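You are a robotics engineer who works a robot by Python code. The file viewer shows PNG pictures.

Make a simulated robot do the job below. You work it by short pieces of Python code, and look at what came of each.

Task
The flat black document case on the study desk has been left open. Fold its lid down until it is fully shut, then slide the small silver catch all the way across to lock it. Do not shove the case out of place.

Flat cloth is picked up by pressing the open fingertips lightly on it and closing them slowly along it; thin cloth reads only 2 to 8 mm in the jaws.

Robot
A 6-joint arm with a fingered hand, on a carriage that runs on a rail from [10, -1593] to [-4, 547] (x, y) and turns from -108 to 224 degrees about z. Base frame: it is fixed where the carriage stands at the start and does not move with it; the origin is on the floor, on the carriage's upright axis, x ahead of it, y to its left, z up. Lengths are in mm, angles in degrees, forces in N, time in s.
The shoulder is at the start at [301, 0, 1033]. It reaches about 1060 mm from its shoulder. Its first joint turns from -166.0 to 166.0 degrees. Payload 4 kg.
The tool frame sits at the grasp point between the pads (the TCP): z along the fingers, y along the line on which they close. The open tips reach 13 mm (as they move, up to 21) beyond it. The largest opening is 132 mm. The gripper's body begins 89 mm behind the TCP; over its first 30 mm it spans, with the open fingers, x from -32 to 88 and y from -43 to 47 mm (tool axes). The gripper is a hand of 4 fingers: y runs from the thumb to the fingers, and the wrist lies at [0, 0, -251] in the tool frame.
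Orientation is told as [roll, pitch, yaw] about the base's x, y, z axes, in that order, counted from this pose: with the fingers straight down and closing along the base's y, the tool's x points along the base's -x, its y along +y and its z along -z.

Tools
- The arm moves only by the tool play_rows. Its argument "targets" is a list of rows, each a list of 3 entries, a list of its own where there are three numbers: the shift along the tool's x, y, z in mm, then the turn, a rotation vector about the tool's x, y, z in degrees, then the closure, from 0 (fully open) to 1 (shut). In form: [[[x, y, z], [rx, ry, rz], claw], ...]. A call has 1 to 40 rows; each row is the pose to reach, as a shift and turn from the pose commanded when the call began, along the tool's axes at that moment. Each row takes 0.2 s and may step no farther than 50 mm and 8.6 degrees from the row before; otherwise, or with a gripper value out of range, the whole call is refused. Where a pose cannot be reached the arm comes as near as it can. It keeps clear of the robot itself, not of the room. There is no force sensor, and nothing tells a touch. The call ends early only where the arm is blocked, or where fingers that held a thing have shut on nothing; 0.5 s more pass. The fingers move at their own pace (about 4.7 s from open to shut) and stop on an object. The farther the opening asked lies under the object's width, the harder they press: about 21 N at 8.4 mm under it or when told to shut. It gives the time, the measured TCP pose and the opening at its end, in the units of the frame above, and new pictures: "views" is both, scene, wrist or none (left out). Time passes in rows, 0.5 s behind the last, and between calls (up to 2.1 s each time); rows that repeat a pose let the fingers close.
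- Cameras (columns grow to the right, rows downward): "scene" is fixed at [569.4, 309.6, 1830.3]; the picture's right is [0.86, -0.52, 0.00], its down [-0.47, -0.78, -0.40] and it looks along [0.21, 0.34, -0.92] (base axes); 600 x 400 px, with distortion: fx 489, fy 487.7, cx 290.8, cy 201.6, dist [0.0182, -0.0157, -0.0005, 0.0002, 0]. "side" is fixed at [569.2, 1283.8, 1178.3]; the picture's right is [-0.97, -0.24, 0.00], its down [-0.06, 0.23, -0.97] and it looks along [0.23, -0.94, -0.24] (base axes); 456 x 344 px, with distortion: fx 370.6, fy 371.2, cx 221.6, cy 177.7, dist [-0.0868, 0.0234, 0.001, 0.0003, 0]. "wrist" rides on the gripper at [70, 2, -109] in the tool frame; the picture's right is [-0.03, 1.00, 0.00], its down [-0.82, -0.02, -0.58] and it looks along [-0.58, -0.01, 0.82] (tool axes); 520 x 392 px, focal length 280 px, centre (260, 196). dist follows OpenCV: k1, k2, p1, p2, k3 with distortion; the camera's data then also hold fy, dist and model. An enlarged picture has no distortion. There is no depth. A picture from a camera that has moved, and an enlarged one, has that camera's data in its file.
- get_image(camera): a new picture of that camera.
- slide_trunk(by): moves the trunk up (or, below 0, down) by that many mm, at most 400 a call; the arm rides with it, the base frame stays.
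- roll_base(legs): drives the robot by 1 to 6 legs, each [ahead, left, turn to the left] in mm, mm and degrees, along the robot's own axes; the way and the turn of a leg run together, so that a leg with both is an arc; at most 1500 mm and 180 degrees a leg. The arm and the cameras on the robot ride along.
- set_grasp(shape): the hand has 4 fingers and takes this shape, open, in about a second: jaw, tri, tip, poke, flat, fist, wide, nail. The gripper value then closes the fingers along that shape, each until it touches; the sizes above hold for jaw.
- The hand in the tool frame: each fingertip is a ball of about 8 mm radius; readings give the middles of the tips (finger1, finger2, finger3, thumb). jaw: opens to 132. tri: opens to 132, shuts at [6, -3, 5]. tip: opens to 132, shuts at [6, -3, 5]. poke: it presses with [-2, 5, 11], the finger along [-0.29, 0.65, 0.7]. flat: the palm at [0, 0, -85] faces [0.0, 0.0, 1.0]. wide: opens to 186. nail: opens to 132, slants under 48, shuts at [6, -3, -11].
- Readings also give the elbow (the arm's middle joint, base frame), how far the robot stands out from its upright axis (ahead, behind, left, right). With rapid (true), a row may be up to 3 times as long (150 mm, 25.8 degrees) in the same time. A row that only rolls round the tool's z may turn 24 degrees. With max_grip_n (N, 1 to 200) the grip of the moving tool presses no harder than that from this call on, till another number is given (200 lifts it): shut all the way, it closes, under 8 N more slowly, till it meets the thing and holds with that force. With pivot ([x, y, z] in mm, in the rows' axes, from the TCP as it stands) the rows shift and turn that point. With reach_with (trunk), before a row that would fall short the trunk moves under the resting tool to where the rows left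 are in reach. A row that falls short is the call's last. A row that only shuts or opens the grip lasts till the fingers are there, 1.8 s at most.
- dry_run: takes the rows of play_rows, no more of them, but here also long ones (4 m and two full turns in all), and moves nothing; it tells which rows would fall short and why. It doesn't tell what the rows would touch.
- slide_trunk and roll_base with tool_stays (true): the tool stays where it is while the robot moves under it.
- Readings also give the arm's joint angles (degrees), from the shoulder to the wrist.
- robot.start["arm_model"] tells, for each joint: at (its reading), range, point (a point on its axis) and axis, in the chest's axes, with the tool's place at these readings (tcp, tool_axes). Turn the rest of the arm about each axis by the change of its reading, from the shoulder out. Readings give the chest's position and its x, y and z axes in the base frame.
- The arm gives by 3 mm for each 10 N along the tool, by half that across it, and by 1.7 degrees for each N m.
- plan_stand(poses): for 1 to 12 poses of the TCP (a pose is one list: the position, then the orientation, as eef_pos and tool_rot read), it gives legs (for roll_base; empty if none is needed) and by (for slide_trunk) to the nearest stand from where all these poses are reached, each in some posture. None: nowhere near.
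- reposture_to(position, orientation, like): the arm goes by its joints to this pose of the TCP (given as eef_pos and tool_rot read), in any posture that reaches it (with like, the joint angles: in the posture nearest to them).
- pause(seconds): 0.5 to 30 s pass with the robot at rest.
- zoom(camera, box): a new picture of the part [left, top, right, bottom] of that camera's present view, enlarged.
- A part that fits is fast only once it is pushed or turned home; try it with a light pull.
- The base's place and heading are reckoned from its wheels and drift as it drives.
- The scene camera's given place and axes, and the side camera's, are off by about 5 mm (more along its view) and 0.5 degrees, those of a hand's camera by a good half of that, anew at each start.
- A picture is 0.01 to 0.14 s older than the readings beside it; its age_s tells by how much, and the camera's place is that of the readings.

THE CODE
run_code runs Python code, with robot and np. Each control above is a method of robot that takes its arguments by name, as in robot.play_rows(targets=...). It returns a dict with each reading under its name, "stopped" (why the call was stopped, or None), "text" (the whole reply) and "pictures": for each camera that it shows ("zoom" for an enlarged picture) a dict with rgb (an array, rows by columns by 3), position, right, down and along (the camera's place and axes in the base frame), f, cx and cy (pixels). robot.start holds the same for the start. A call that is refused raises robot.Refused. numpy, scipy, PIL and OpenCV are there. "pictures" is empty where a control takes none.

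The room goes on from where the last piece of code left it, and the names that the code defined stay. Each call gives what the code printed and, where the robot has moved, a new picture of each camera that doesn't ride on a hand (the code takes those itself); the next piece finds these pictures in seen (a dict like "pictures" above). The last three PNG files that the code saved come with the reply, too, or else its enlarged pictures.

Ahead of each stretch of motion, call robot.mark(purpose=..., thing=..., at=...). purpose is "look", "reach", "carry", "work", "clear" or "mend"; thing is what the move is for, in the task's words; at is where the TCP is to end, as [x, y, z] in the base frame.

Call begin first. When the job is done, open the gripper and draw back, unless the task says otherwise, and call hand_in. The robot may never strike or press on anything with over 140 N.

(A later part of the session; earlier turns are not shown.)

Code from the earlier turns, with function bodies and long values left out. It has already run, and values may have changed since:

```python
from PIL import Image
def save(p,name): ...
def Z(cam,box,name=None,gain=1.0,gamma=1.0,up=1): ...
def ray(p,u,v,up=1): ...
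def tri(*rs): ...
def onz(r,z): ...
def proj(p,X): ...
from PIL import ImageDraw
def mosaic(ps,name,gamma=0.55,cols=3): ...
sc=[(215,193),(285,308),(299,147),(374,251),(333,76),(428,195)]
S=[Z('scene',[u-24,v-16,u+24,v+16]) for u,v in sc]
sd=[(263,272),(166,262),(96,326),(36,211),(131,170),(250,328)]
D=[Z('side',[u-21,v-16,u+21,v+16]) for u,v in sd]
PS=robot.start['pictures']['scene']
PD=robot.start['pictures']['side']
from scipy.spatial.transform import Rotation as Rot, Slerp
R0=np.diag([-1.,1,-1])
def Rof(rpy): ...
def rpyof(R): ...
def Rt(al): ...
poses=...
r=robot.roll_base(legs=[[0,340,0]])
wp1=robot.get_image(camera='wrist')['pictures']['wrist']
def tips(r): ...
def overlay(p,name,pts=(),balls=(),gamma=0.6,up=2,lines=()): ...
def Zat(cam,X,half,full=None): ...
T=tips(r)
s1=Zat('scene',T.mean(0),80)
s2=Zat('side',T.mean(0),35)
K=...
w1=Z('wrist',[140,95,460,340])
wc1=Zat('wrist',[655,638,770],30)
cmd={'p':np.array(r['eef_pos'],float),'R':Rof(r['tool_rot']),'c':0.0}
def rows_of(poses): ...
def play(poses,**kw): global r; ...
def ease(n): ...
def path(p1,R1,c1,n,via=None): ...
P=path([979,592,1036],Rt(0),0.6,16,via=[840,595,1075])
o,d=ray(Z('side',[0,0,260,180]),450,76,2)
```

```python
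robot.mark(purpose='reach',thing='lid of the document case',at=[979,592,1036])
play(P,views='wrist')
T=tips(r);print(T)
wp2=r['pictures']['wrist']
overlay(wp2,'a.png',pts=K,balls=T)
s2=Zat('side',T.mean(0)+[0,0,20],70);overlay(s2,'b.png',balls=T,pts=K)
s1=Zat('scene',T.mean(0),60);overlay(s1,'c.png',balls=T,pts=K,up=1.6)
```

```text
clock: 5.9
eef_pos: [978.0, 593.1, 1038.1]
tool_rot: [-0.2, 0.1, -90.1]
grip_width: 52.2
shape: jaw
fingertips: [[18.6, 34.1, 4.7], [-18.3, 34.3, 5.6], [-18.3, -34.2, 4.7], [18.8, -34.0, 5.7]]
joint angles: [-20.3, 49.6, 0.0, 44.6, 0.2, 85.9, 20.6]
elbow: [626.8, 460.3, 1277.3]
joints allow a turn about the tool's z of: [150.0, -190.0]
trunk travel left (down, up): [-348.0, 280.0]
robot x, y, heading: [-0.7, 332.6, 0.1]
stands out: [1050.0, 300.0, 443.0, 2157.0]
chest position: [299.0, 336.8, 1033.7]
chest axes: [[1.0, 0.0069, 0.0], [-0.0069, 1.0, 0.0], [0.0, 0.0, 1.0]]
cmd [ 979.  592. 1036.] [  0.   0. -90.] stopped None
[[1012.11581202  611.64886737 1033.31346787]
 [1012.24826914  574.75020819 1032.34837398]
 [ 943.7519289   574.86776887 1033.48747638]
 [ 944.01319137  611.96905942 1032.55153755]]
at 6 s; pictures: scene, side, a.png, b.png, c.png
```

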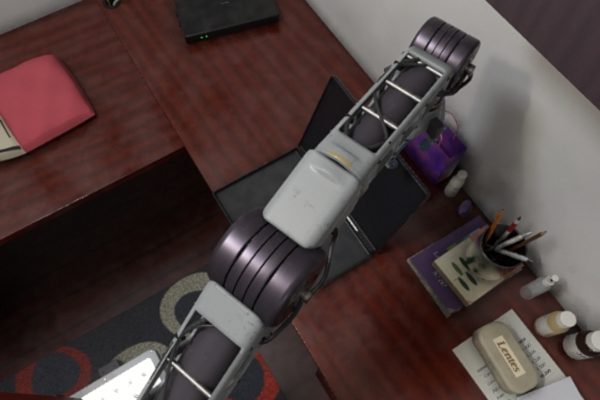

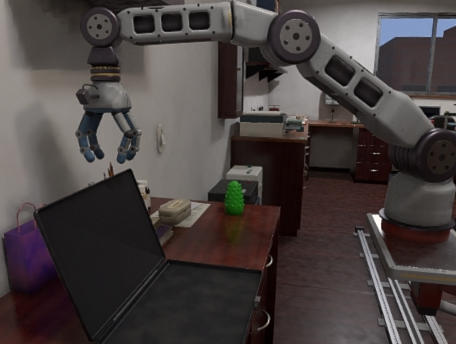

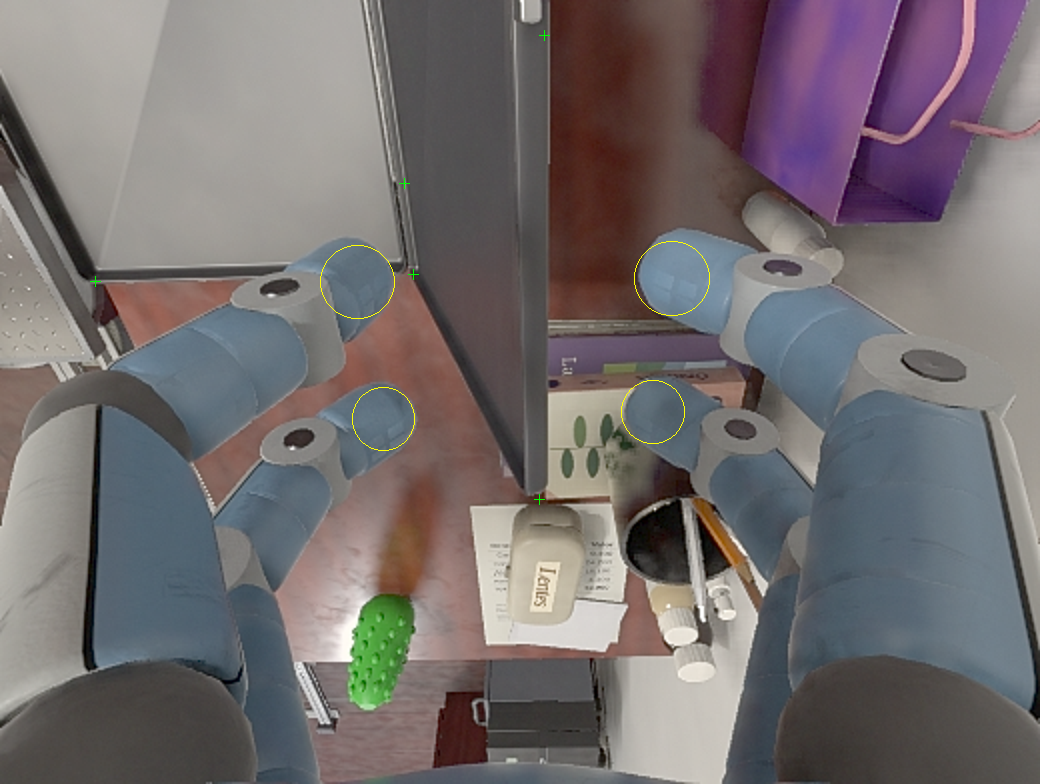

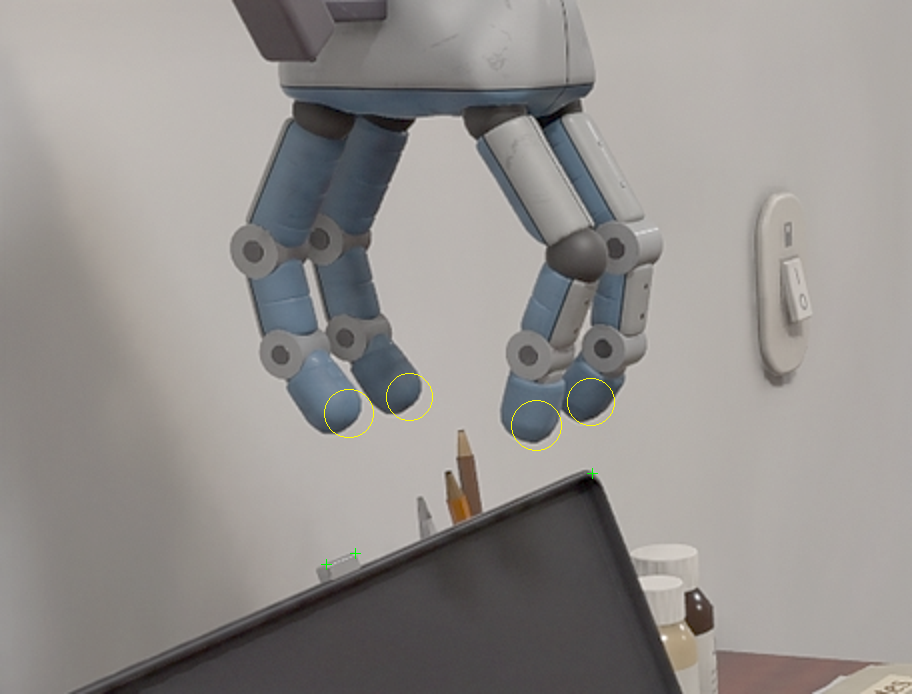

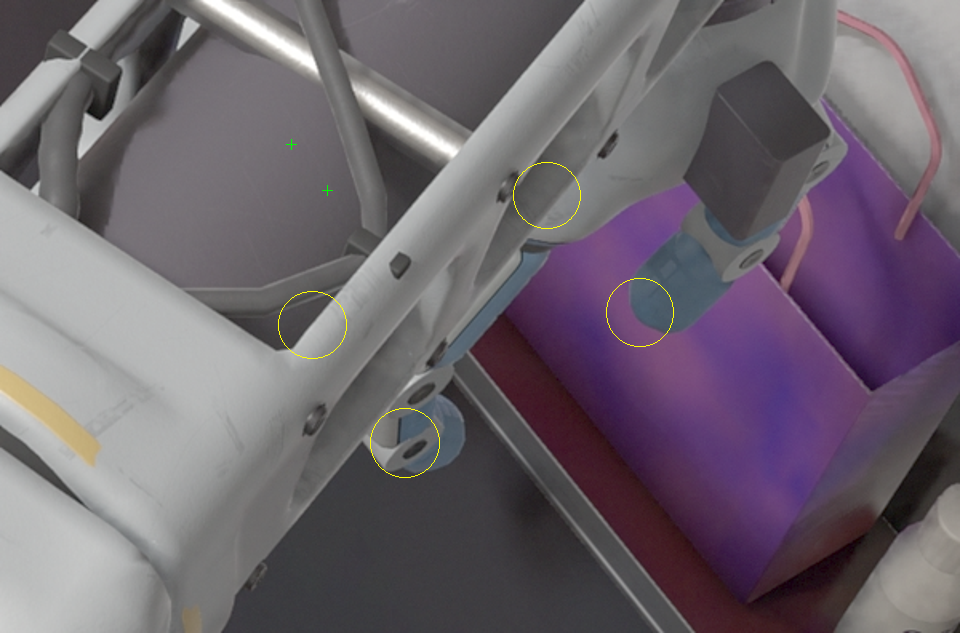

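```python
wa=Z('wrist',[170,70,230,150],'a.png',gamma=0.6,up=2)
wb=Z('wrist',[235,0,295,45],'b.png',gamma=0.6,up=2)
print('hinge -y',tri(ray(w1,435,477,2.5),ray(wp2,395,181,2)))
print('lid top -y',tri(ray(w1,287,934,2.5),ray(wp2,527,490,2)))
print('front -y',tri(ray(w1,269,61,2.5),ray(wp2,84,276,2)))
print('tab -y',tri(ray(w1,633,947,2.5),ray(wp2,522,22,2)))
overlay(wc1,'c.png')
```

```text
hinge -y (array([895.1, 563. , 765. ]), [1.4, 1.4])
lid top -y (array([979.7, 500.3, 987.3]), [1.5, 1.5])
front -y (array([655.2, 499.7, 761.6]), [1.7, 1.7])
tab -y (array([980.9, 656.3, 995.6]), [0.9, 0.9])
at 6 s; pictures: a.png, b.png, c.png
```

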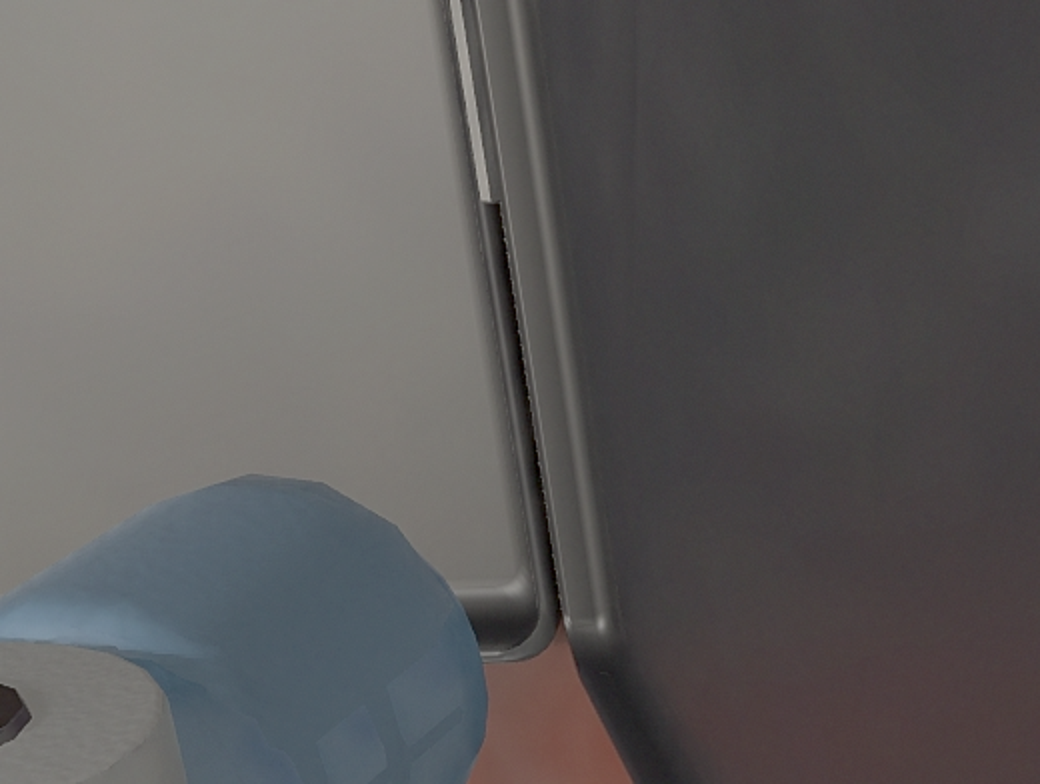

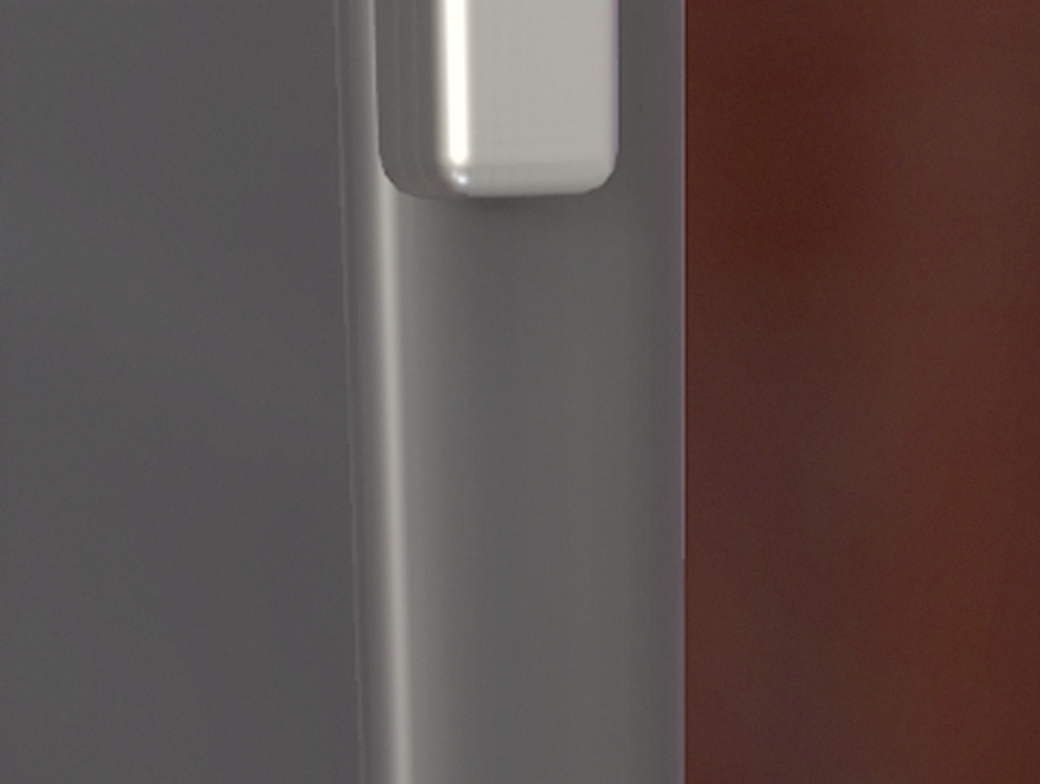

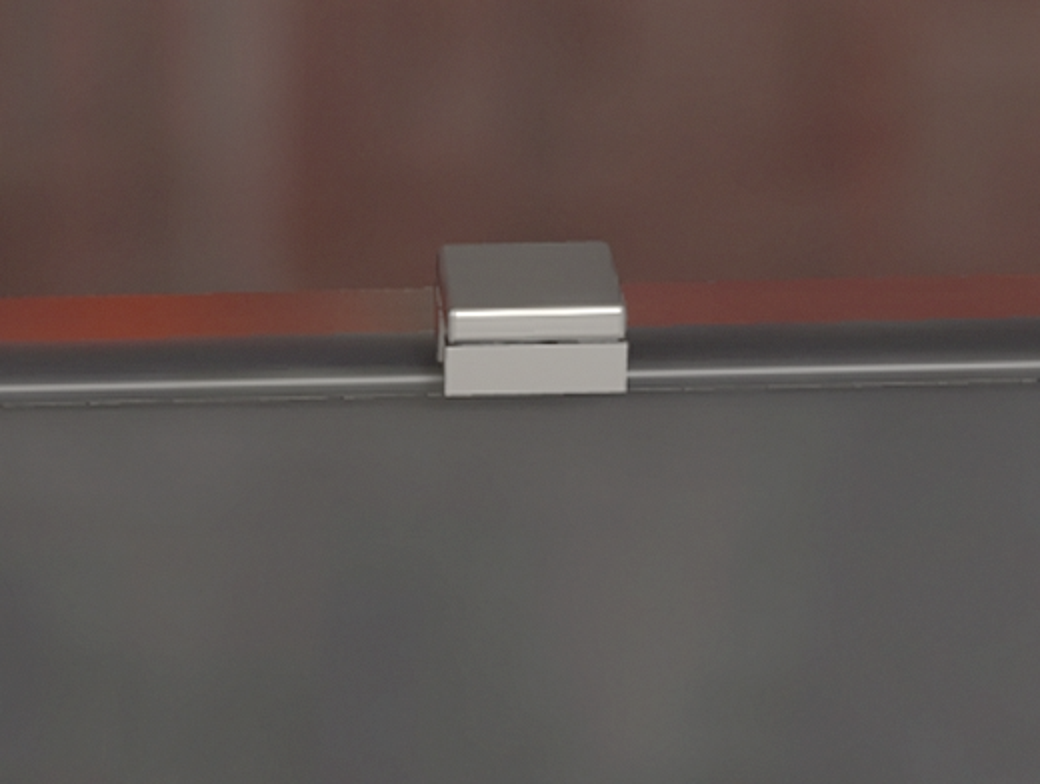

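```python
H=np.array([896.,592,764]);TIP=np.array([0,34.2,5.2])
def alpha(th): return float(np.interp(th,[0,30,103],[40,40,0]))
def arc(th,rr=212,n=18,al=None):
    t=np.radians(th);u=np.array([-np.cos(t),0,np.sin(t)]);nn=np.array([np.sin(t),0,np.cos(t)])
    R=Rt(alpha(th) if al is None else al);return (H+rr*u+n*nn-R@TIP,R,0.6)
def tipat(x,z): return (np.array([x,592,z])-Rt(0)@TIP,Rt(0),0.6)
P=[tipat(1012,1018),tipat(1009,1000),tipat(1005,982),tipat(999,967),tipat(992,959),tipat(986,958),arc(108.5),arc(107),arc(105),arc(103)]
robot.mark(purpose='work',thing='lid of the document case',at=P[-1][0].round().tolist())
play(P,views='wrist')
T=tips(r)
overlay(r['pictures']['wrist'],'a.png',balls=T)
D2=[Z('side',[u-21,v-16,u+21,v+16]) for u,v in sd[:3]]
mosaic(D[:3]+D2,'b.png')
```

```text
clock: 8.4
eef_pos: [925.2, 592.2, 972.2]
tool_rot: [-0.1, 0.1, -90.0]
grip_width: 52.6
shape: jaw
fingertips: [[17.6, 35.3, 5.2], [-17.7, 34.2, 5.6], [-18.3, -34.2, 4.7], [18.8, -34.0, 5.7]]
joint angles: [-21.8, 41.8, 0.0, 69.6, 0.1, 68.7, 22.0]
elbow: [586.6, 450.8, 1324.4]
joints allow a turn about the tool's z of: [150.0, -190.0]
trunk travel left (down, up): [-348.0, 280.0]
robot x, y, heading: [-0.7, 332.6, 0.1]
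stands out: [997.0, 300.0, 443.0, 2157.0]
chest position: [299.0, 336.8, 1033.7]
chest axes: [[1.0, 0.0068, 0.0], [-0.0068, 1.0, 0.0], [0.0, 0.0, 1.0]]
cmd [927.  592.  971.7] [  0.   0. -90.] stopped None
at 8 s; pictures: scene, side, a.png, b.png
```

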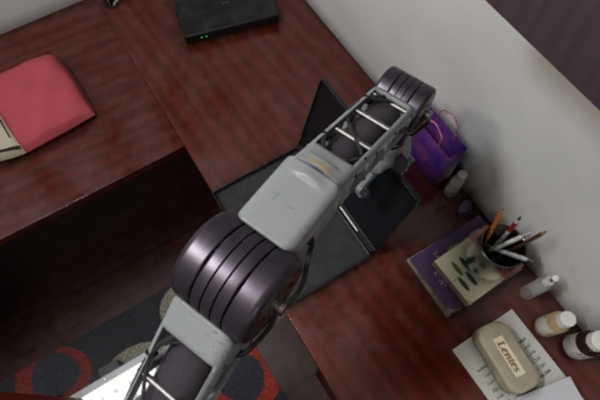

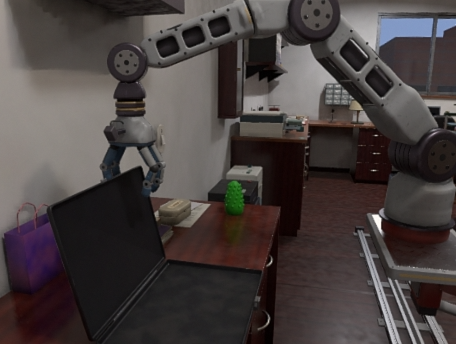

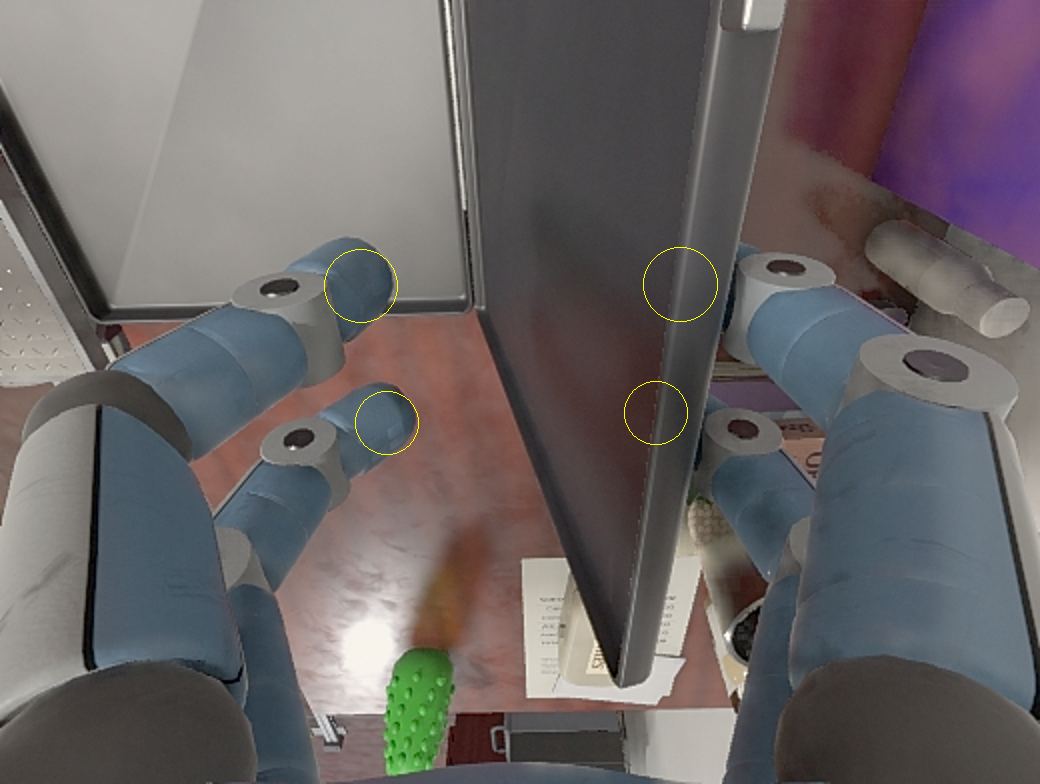

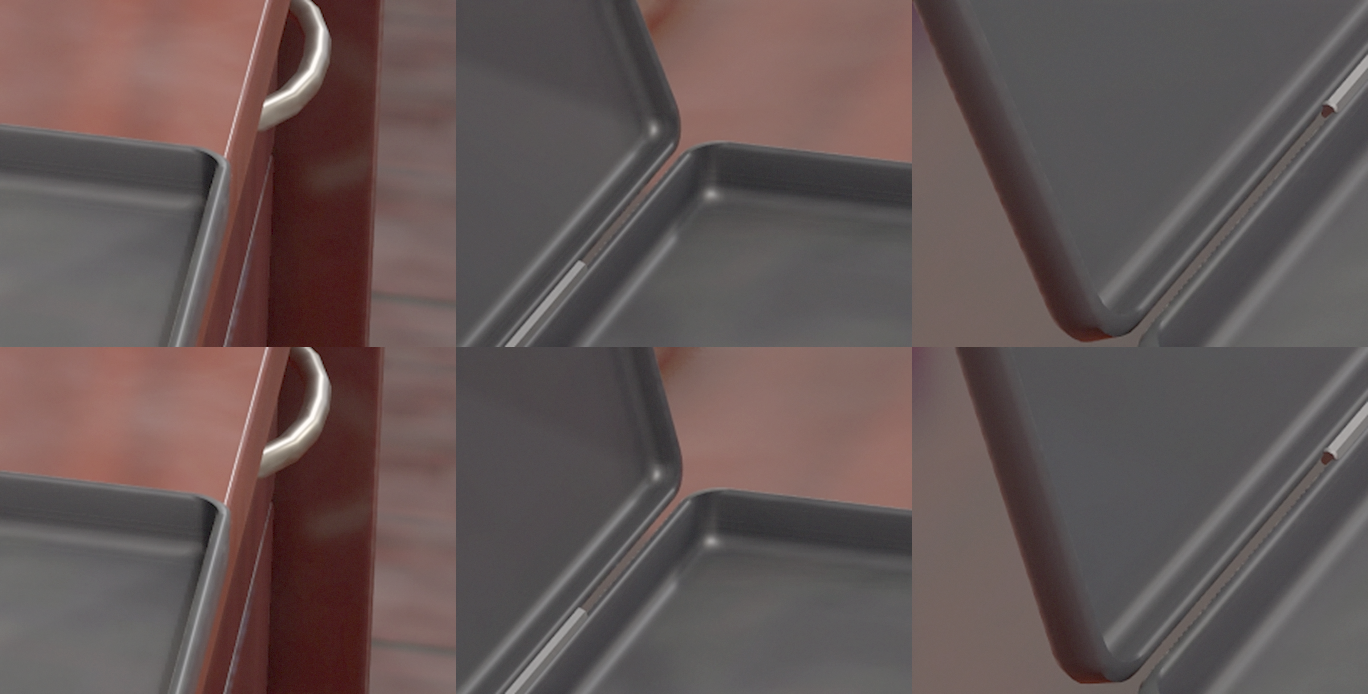

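```python
P=[arc(103-73*s) for s in ease(20)]
print(robot.dry_run(targets=rows_of(P+[arc(15),arc(0)]))['text'])
robot.mark(purpose='work',thing='lid of the document case',at=P[-1][0].round().tolist())
play(P,views='wrist')
T=tips(r);print(T)
wp3=r['pictures']['wrist']
overlay(wp3,'a.png',balls=T)
s2=Zat('side',T.mean(0)+[0,0,-25],70);overlay(s2,'b.png',balls=T,pts=K)
s1=Zat('scene',T.mean(0),70);overlay(s1,'c.png',balls=T,pts=K,up=1.6)
```

```text
would fall short: row 22 (row 22: joint 6 at its end (1 is at the shoulder); short by 46.0 mm and 0.0 degrees; another posture of the arm reaches the last pose; with reach_with the robot looks for a place from which the rows are in reach)
fingertips at the last pose, as now bent (base frame): [[684.0, 610.0, 783.0], [684.0, 574.0, 783.0], [631.0, 574.0, 739.0], [631.0, 610.0, 739.0]]
clock: 13.0
eef_pos: [690.7, 593.5, 868.7]
tool_rot: [40.0, -0.3, -90.0]
grip_width: 51.2
shape: jaw
fingertips: [[17.9, 33.6, 6.0], [-18.3, 33.1, 4.5], [-18.8, -34.6, 5.9], [18.4, -34.6, 6.3]]
joint angles: [-47.7, 22.4, 0.0, 140.7, -111.2, 30.9, 154.7]
elbow: [433.1, 482.5, 1412.1]
joints allow a turn about the tool's z of: [10.0, -320.0]
trunk travel left (down, up): [-348.0, 280.0]
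robot x, y, heading: [-0.7, 332.6, 0.1]
stands out: [737.0, 300.0, 443.0, 2157.0]
chest position: [299.1, 336.8, 1033.7]
chest axes: [[1.0, 0.0069, 0.0], [-0.0069, 1.0, 0.0], [0.0, 0.0, 1.0]]
cmd [691.9 592.  867.6] [ 40.   0. -90.] stopped None
[[720.29581895 611.48877333 885.60744022]
 [718.94861531 575.29360322 886.62464363]
 [667.98730917 574.56014272 842.03868943]
 [668.24442421 611.7580284  841.537498  ]]
at 13 s; pictures: scene, side, a.png, b.png, c.png
```

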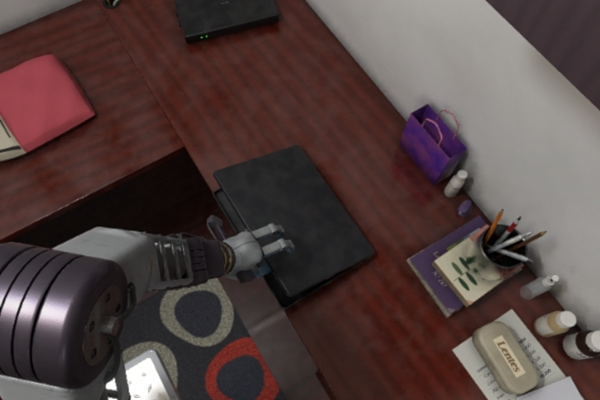

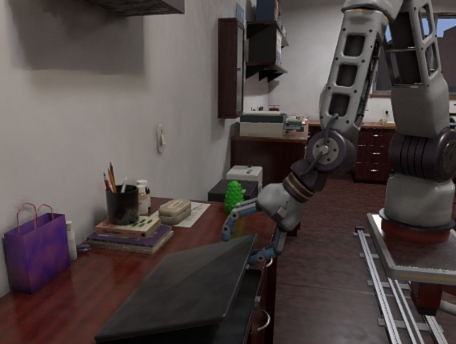

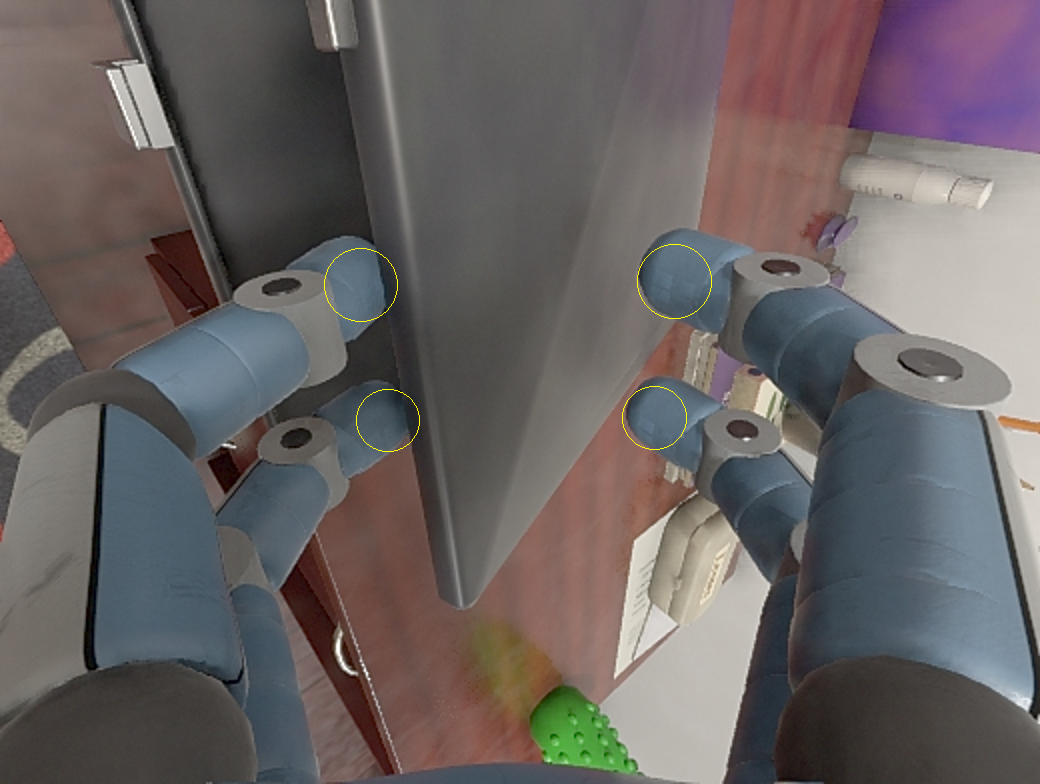

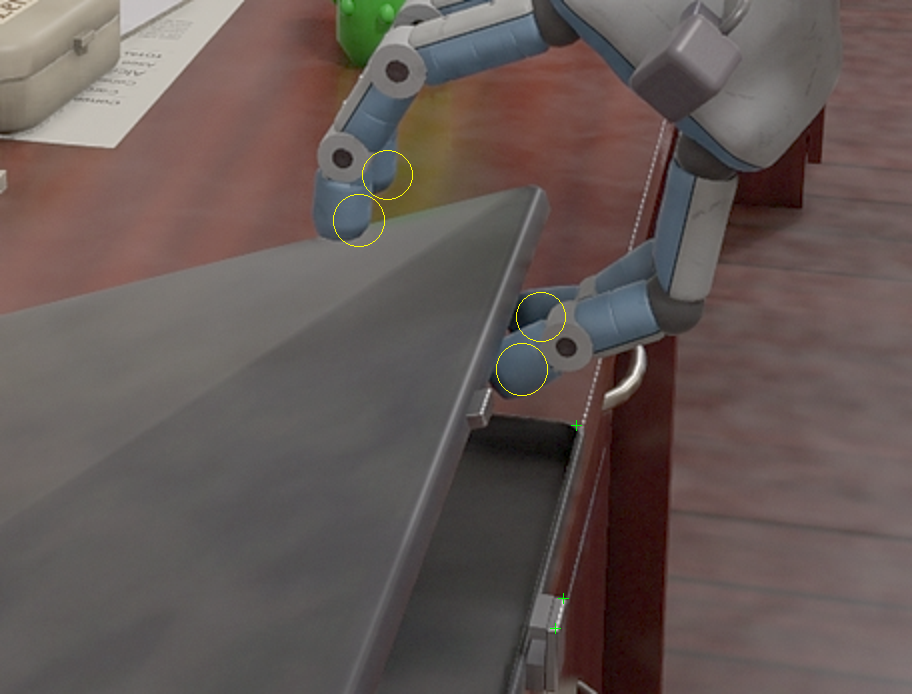

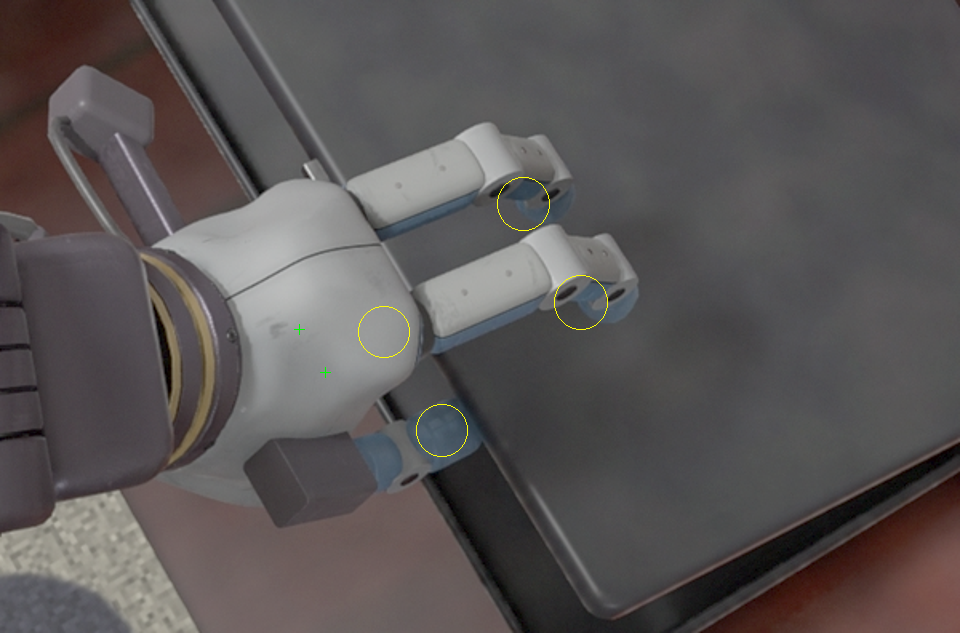

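```python
from scipy.optimize import least_squares
AM=robot.start['arm_model']
def fk(q):
    R=np.eye(3);t=np.zeros(3)
    for a,p,ax,qq in zip(AM['at'],AM['point'],AM['axis'],q):
        ax=np.array(ax,float)
        if not ax.any(): continue
        Rj=Rot.from_rotvec(ax/np.linalg.norm(ax)*np.radians(qq-a)).as_matrix();p=np.array(p)
        t=t+R@(p-Rj@p);R=R@Rj
    C=np.array(r['chest axes']).T
    return np.array(r['chest position'])+C@(R@np.array(AM['tcp'])+t),C@R@np.array(AM['tool_axes']).T
def ik(p,R,q0):
    def f(q):
        a,b=fk(q);return np.r_[a-p,5*Rot.from_matrix(R.T@b).as_rotvec(degrees=True),q[2]]
    return least_squares(f,q0).x
q=np.array(r['joint angles']);print(fk(q)[0],rpyof(fk(q)[1]))
FT=np.array([0,-34.2,5.5])
def front(x,z,al,y=592): return (np.array([x,y,z])-Rt(al)@FT,Rt(al),0.6)
for al in (35,30,25,20,15):
    for x,y,z in [(655,592,778),(645,592,760),(646,630,765)]:
        p,R,_=front(x,z,al,y);print(al,(x,y,z),ik(p,R,q).round())
wc=Z('wrist',[30,15,110,85],'a.png',gamma=0.6,up=2)
wt=Z('wrist',[130,95,250,240],'b.png',gamma=0.6,up=2)
print('catch top inner -y',tri(ray(wc1,445,396,2),ray(wp3,173,146,2)))
print('catch top inner +y',tri(ray(wc1,626,392,2),ray(wp3,146,64,2)))
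sz=Zat('side',T[3],22);overlay(sz,'c.png',balls=T)
```

```text
[691.54263553 594.00689718 869.59451552] [ 39.90461077  -0.19533653 -89.93097097]
35 (655, 592, 778) [ -47.   31.   -0.  140. -123.   30.  168.]
35 (645, 592, 760) [ -48.   34.   -0.  141. -126.   32.  174.]
35 (646, 630, 765) [ -52.   35.    0.  137. -116.   30.  166.]
30 (655, 592, 778) [ -44.   31.   -0.  138. -117.   23.  160.]
30 (645, 592, 760) [ -46.   33.   -0.  139. -123.   25.  167.]
30 (646, 630, 765) [ -49.   34.    0.  135. -110.   24.  158.]
25 (655, 592, 778) [ -42.   30.   -0.  136. -106.   17.  147.]
25 (645, 592, 760) [ -43.   33.    0.  137. -115.   19.  157.]
25 (646, 630, 765) [-47.  33.  -0. 132. -99.  18. 145.]
20 (655, 592, 778) [-40.  30.  -0. 133. -85.  13. 124.]
20 (645, 592, 760) [-41.  32.   0. 134. -99.  13. 139.]
20 (646, 630, 765) [-45.  33.   0. 130. -80.  14. 123.]
15 (655, 592, 778) [-38.  31.   0. 130. -53.  12.  90.]
15 (645, 592, 760) [-39.  33.  -0. 132. -68.  10. 106.]
15 (646, 630, 765) [-43.  34.  -0. 127. -52.  13.  94.]
catch top inner -y (array([655.4, 630.5, 765.3]), [1.1, 1.1])
catch top inner +y (array([656.1, 649.5, 763.4]), [1.1, 1.1])
at 13 s; pictures: a.png, b.png, c.png
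```

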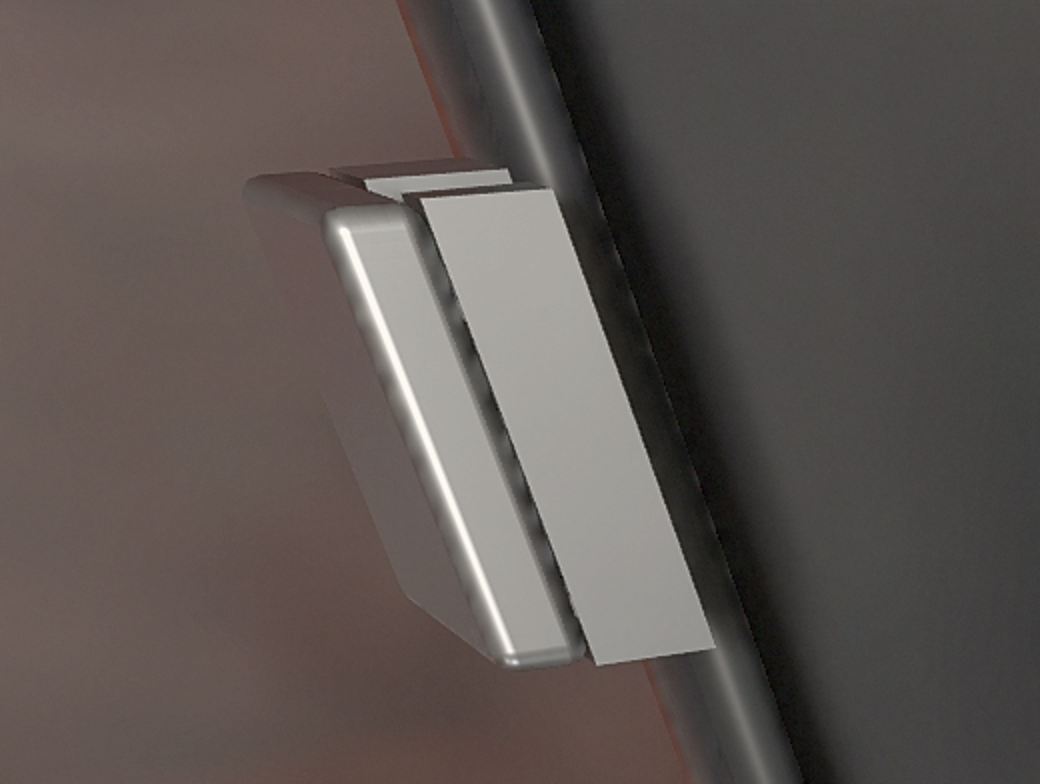

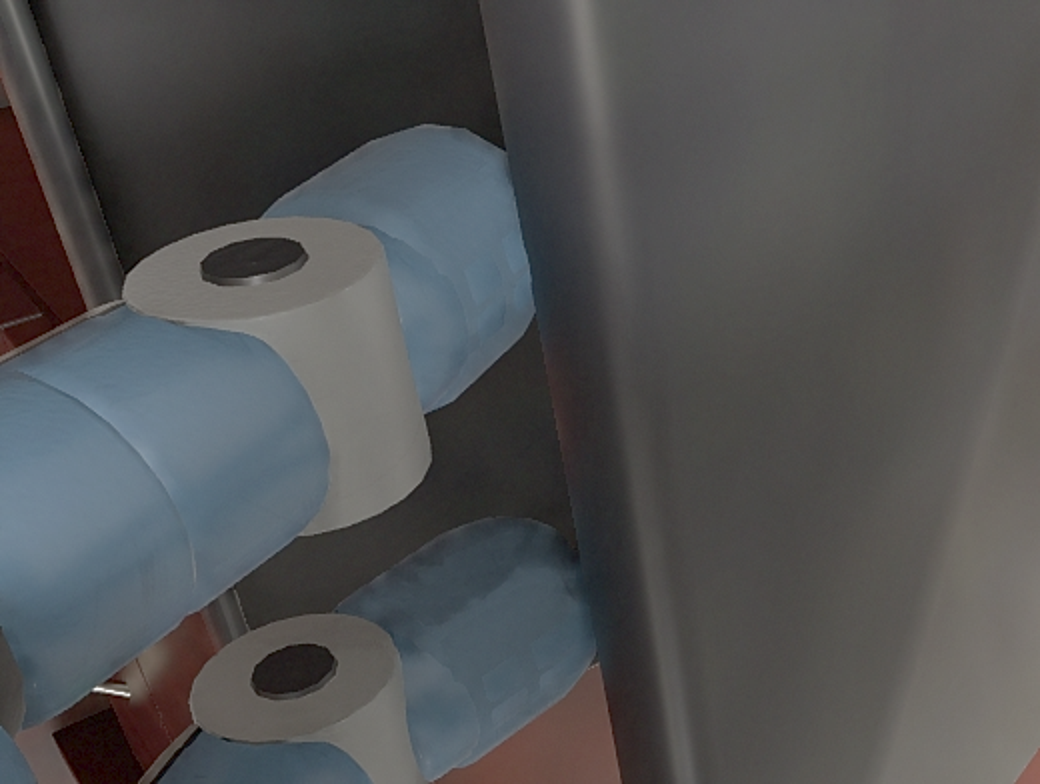

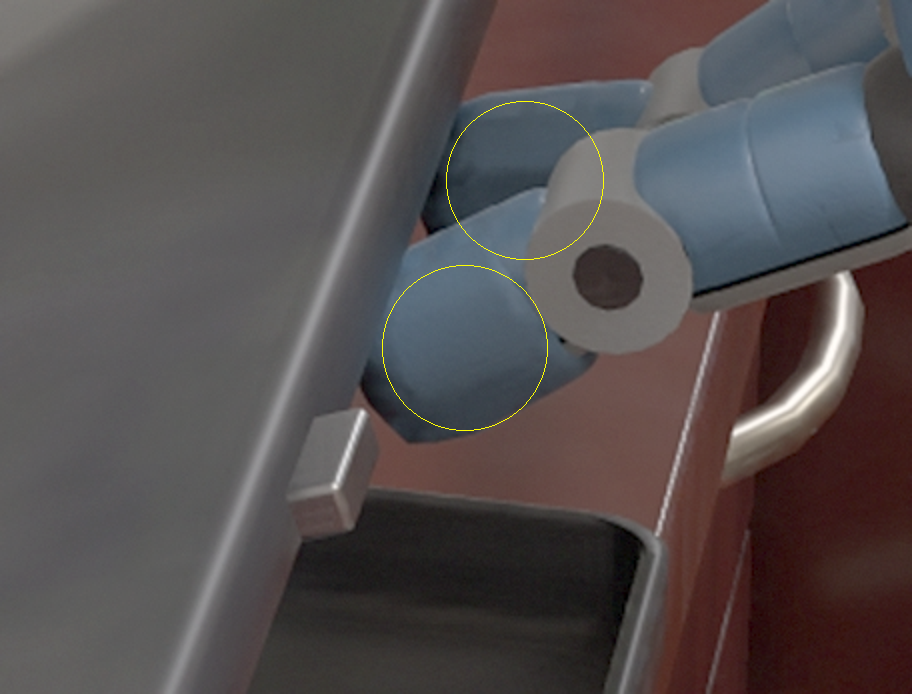

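```python
P=[]
for s in ease(10):
    th=np.radians(18.85+(3.4-18.85)*s);rr=239.6-1.4*min(1,2*s)
    P.append(front(896-rr*np.cos(th),764+rr*np.sin(th),40-14*s))
P+=[front(x,z,26) for x,z in [(655.5,774.5),(653,771.5),(651,769.5),(649,767.5),(647.5,766.5),(646.5,766)]]
print(robot.dry_run(targets=rows_of(P))['text'])
robot.mark(purpose='work',thing='lid of the document case',at=P[-1][0].round().tolist())
play(P,views='wrist')
T=tips(r);print(T)
wp4=r['pictures']['wrist']
overlay(wp4,'a.png',balls=T)
s2=Zat('side',T[3]+[10,0,5],28);overlay(s2,'b.png',balls=T,pts=K)
s1=Zat('scene',T[3],50);overlay(s1,'c.png',balls=T,pts=K,up=1.6)
```

```text
every row is in reach
fingertips at the last pose, as now bent (base frame): [[708.0, 610.0, 796.0], [707.0, 574.0, 797.0], [645.0, 574.0, 766.0], [646.0, 610.0, 766.0]]
clock: 16.7
eef_pos: [676.6, 592.5, 789.5]
tool_rot: [25.9, -0.2, -89.8]
grip_width: 50.9
shape: jaw
fingertips: [[17.9, 33.6, 6.0], [-18.3, 33.1, 4.5], [-17.9, -27.1, 4.3], [17.9, -34.1, 4.8]]
joint angles: [-43.5, 31.2, 0.0, 136.9, -111.8, 19.2, 153.6]
elbow: [480.4, 511.3, 1377.6]
joints allow a turn about the tool's z of: [10.0, -330.0]
trunk travel left (down, up): [-348.0, 280.0]
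robot x, y, heading: [-0.7, 332.6, 0.1]
stands out: [728.0, 300.0, 443.0, 2157.0]
chest position: [299.0, 336.8, 1033.8]
chest axes: [[1.0, 0.0068, 0.0001], [-0.0068, 1.0, 0.0001], [-0.0001, -0.0001, 1.0]]
cmd [674.8 592.  785.9] [ 26.   0. -90.] stopped None
[[709.38315665 610.5468259  798.71665422]
 [708.40452884 574.34735755 799.97394469]
 [654.1630426  574.46685742 773.85715143]
 [647.95965425 610.23296027 770.22481607]]
at 17 s; pictures: scene, side, a.png, b.png, c.png
```

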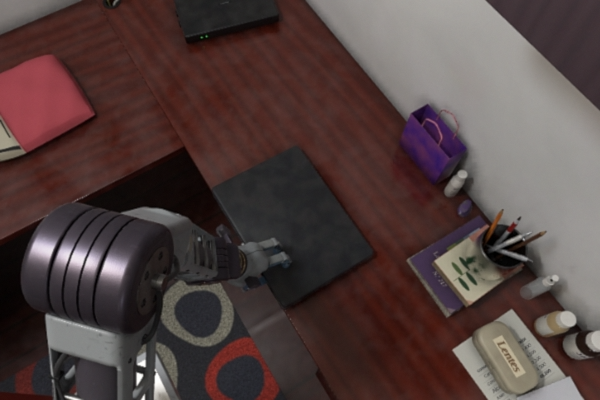

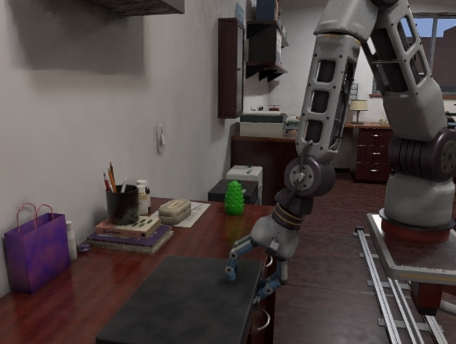

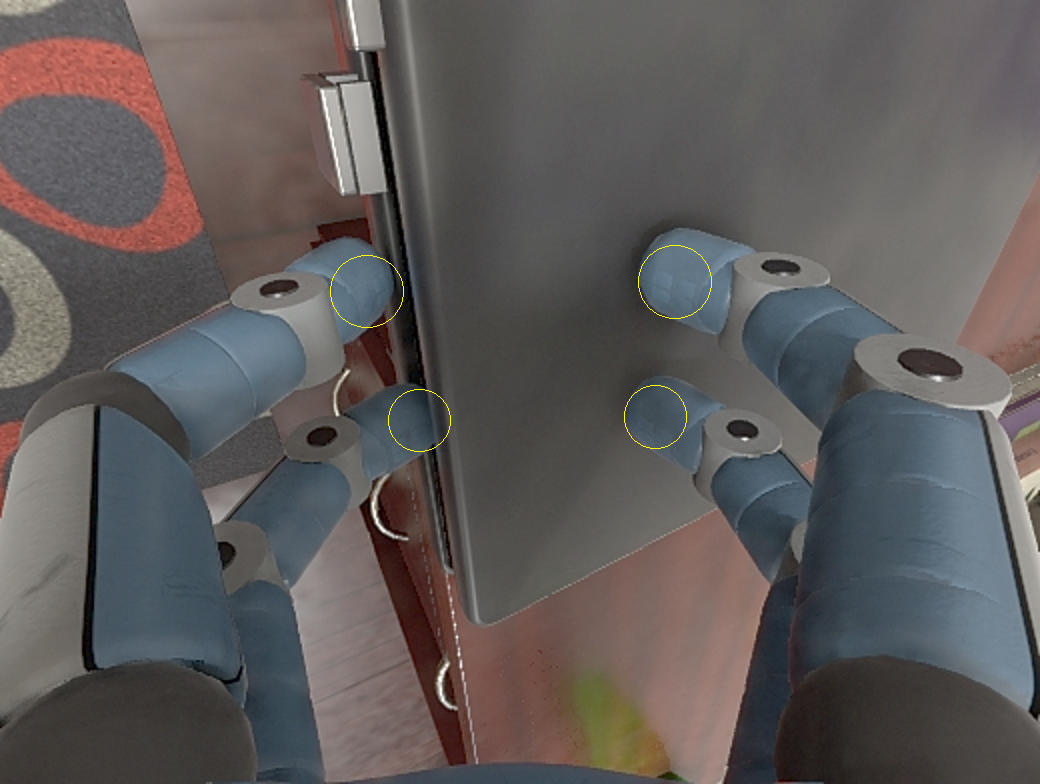

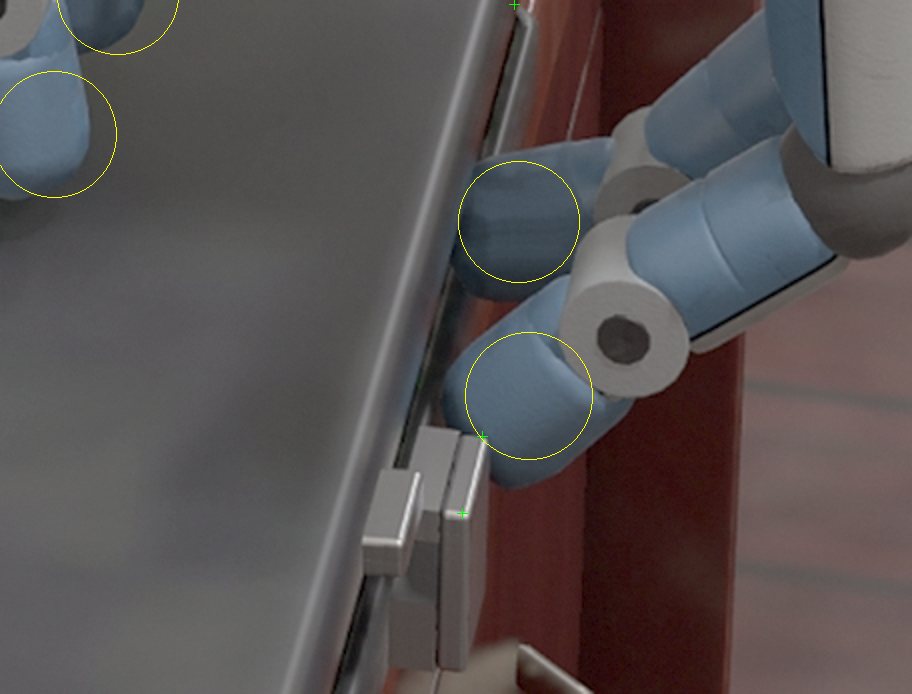

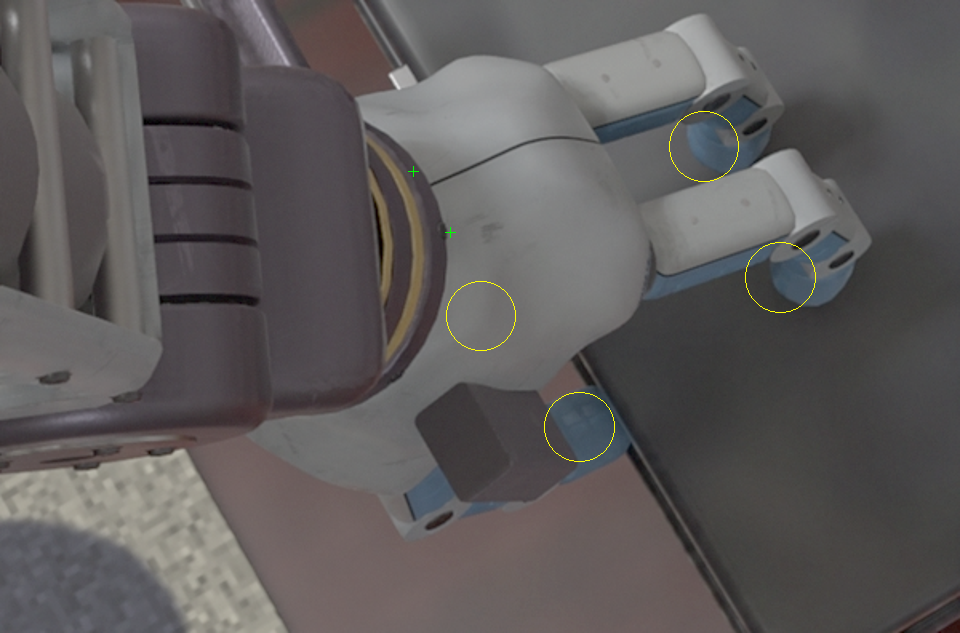

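```python
P=[front(x,z,26) for x,z in [(647,769),(647,771.5),(646,772.5),(645,772),(644,771)]]
robot.mark(purpose='work',thing='lid of the document case',at=P[-1][0].round().tolist())
play(P,views='wrist')
T=tips(r);print(T)
wp5=r['pictures']['wrist']
overlay(wp5,'a.png',balls=T)
s2=Zat('side',[658,630,772],24);overlay(s2,'b.png',balls=T,pts=K)
S2=[Z('scene',[u-24,v-16,u+24,v+16]) for u,v in sc[:4]]
mosaic([S[0],S2[0],S[1],S2[1],S[3],S2[3]],'c.png',cols=2)
```

```text
clock: 18.0
eef_pos: [672.5, 591.6, 791.1]
tool_rot: [25.7, -0.1, -89.9]
grip_width: 52.8
shape: jaw
fingertips: [[17.9, 33.6, 6.0], [-18.3, 33.1, 4.5], [-17.8, -35.1, 5.1], [17.9, -34.1, 4.8]]
joint angles: [-43.8, 30.7, 0.0, 137.4, -111.4, 19.1, 153.6]
elbow: [479.5, 513.1, 1375.0]
joints allow a turn about the tool's z of: [20.0, -320.0]
trunk travel left (down, up): [-348.0, 280.0]
robot x, y, heading: [-0.7, 332.6, 0.1]
stands out: [725.0, 300.0, 443.0, 2157.0]
chest position: [299.1, 336.9, 1033.7]
chest axes: [[1.0, 0.0069, 0.0], [-0.0069, 1.0, 0.0], [0.0, 0.0, 1.0]]
cmd [672.3 592.  790.9] [ 26.   0. -90.] stopped None
[[705.3468231  609.57332364 800.23322778]
 [704.30897497 573.37349282 801.43119293]
 [643.11502985 573.7141264  771.31417035]
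 [643.8236977  609.41659194 771.95584325]]
at 18 s; pictures: scene, side, a.png, b.png, c.png
```

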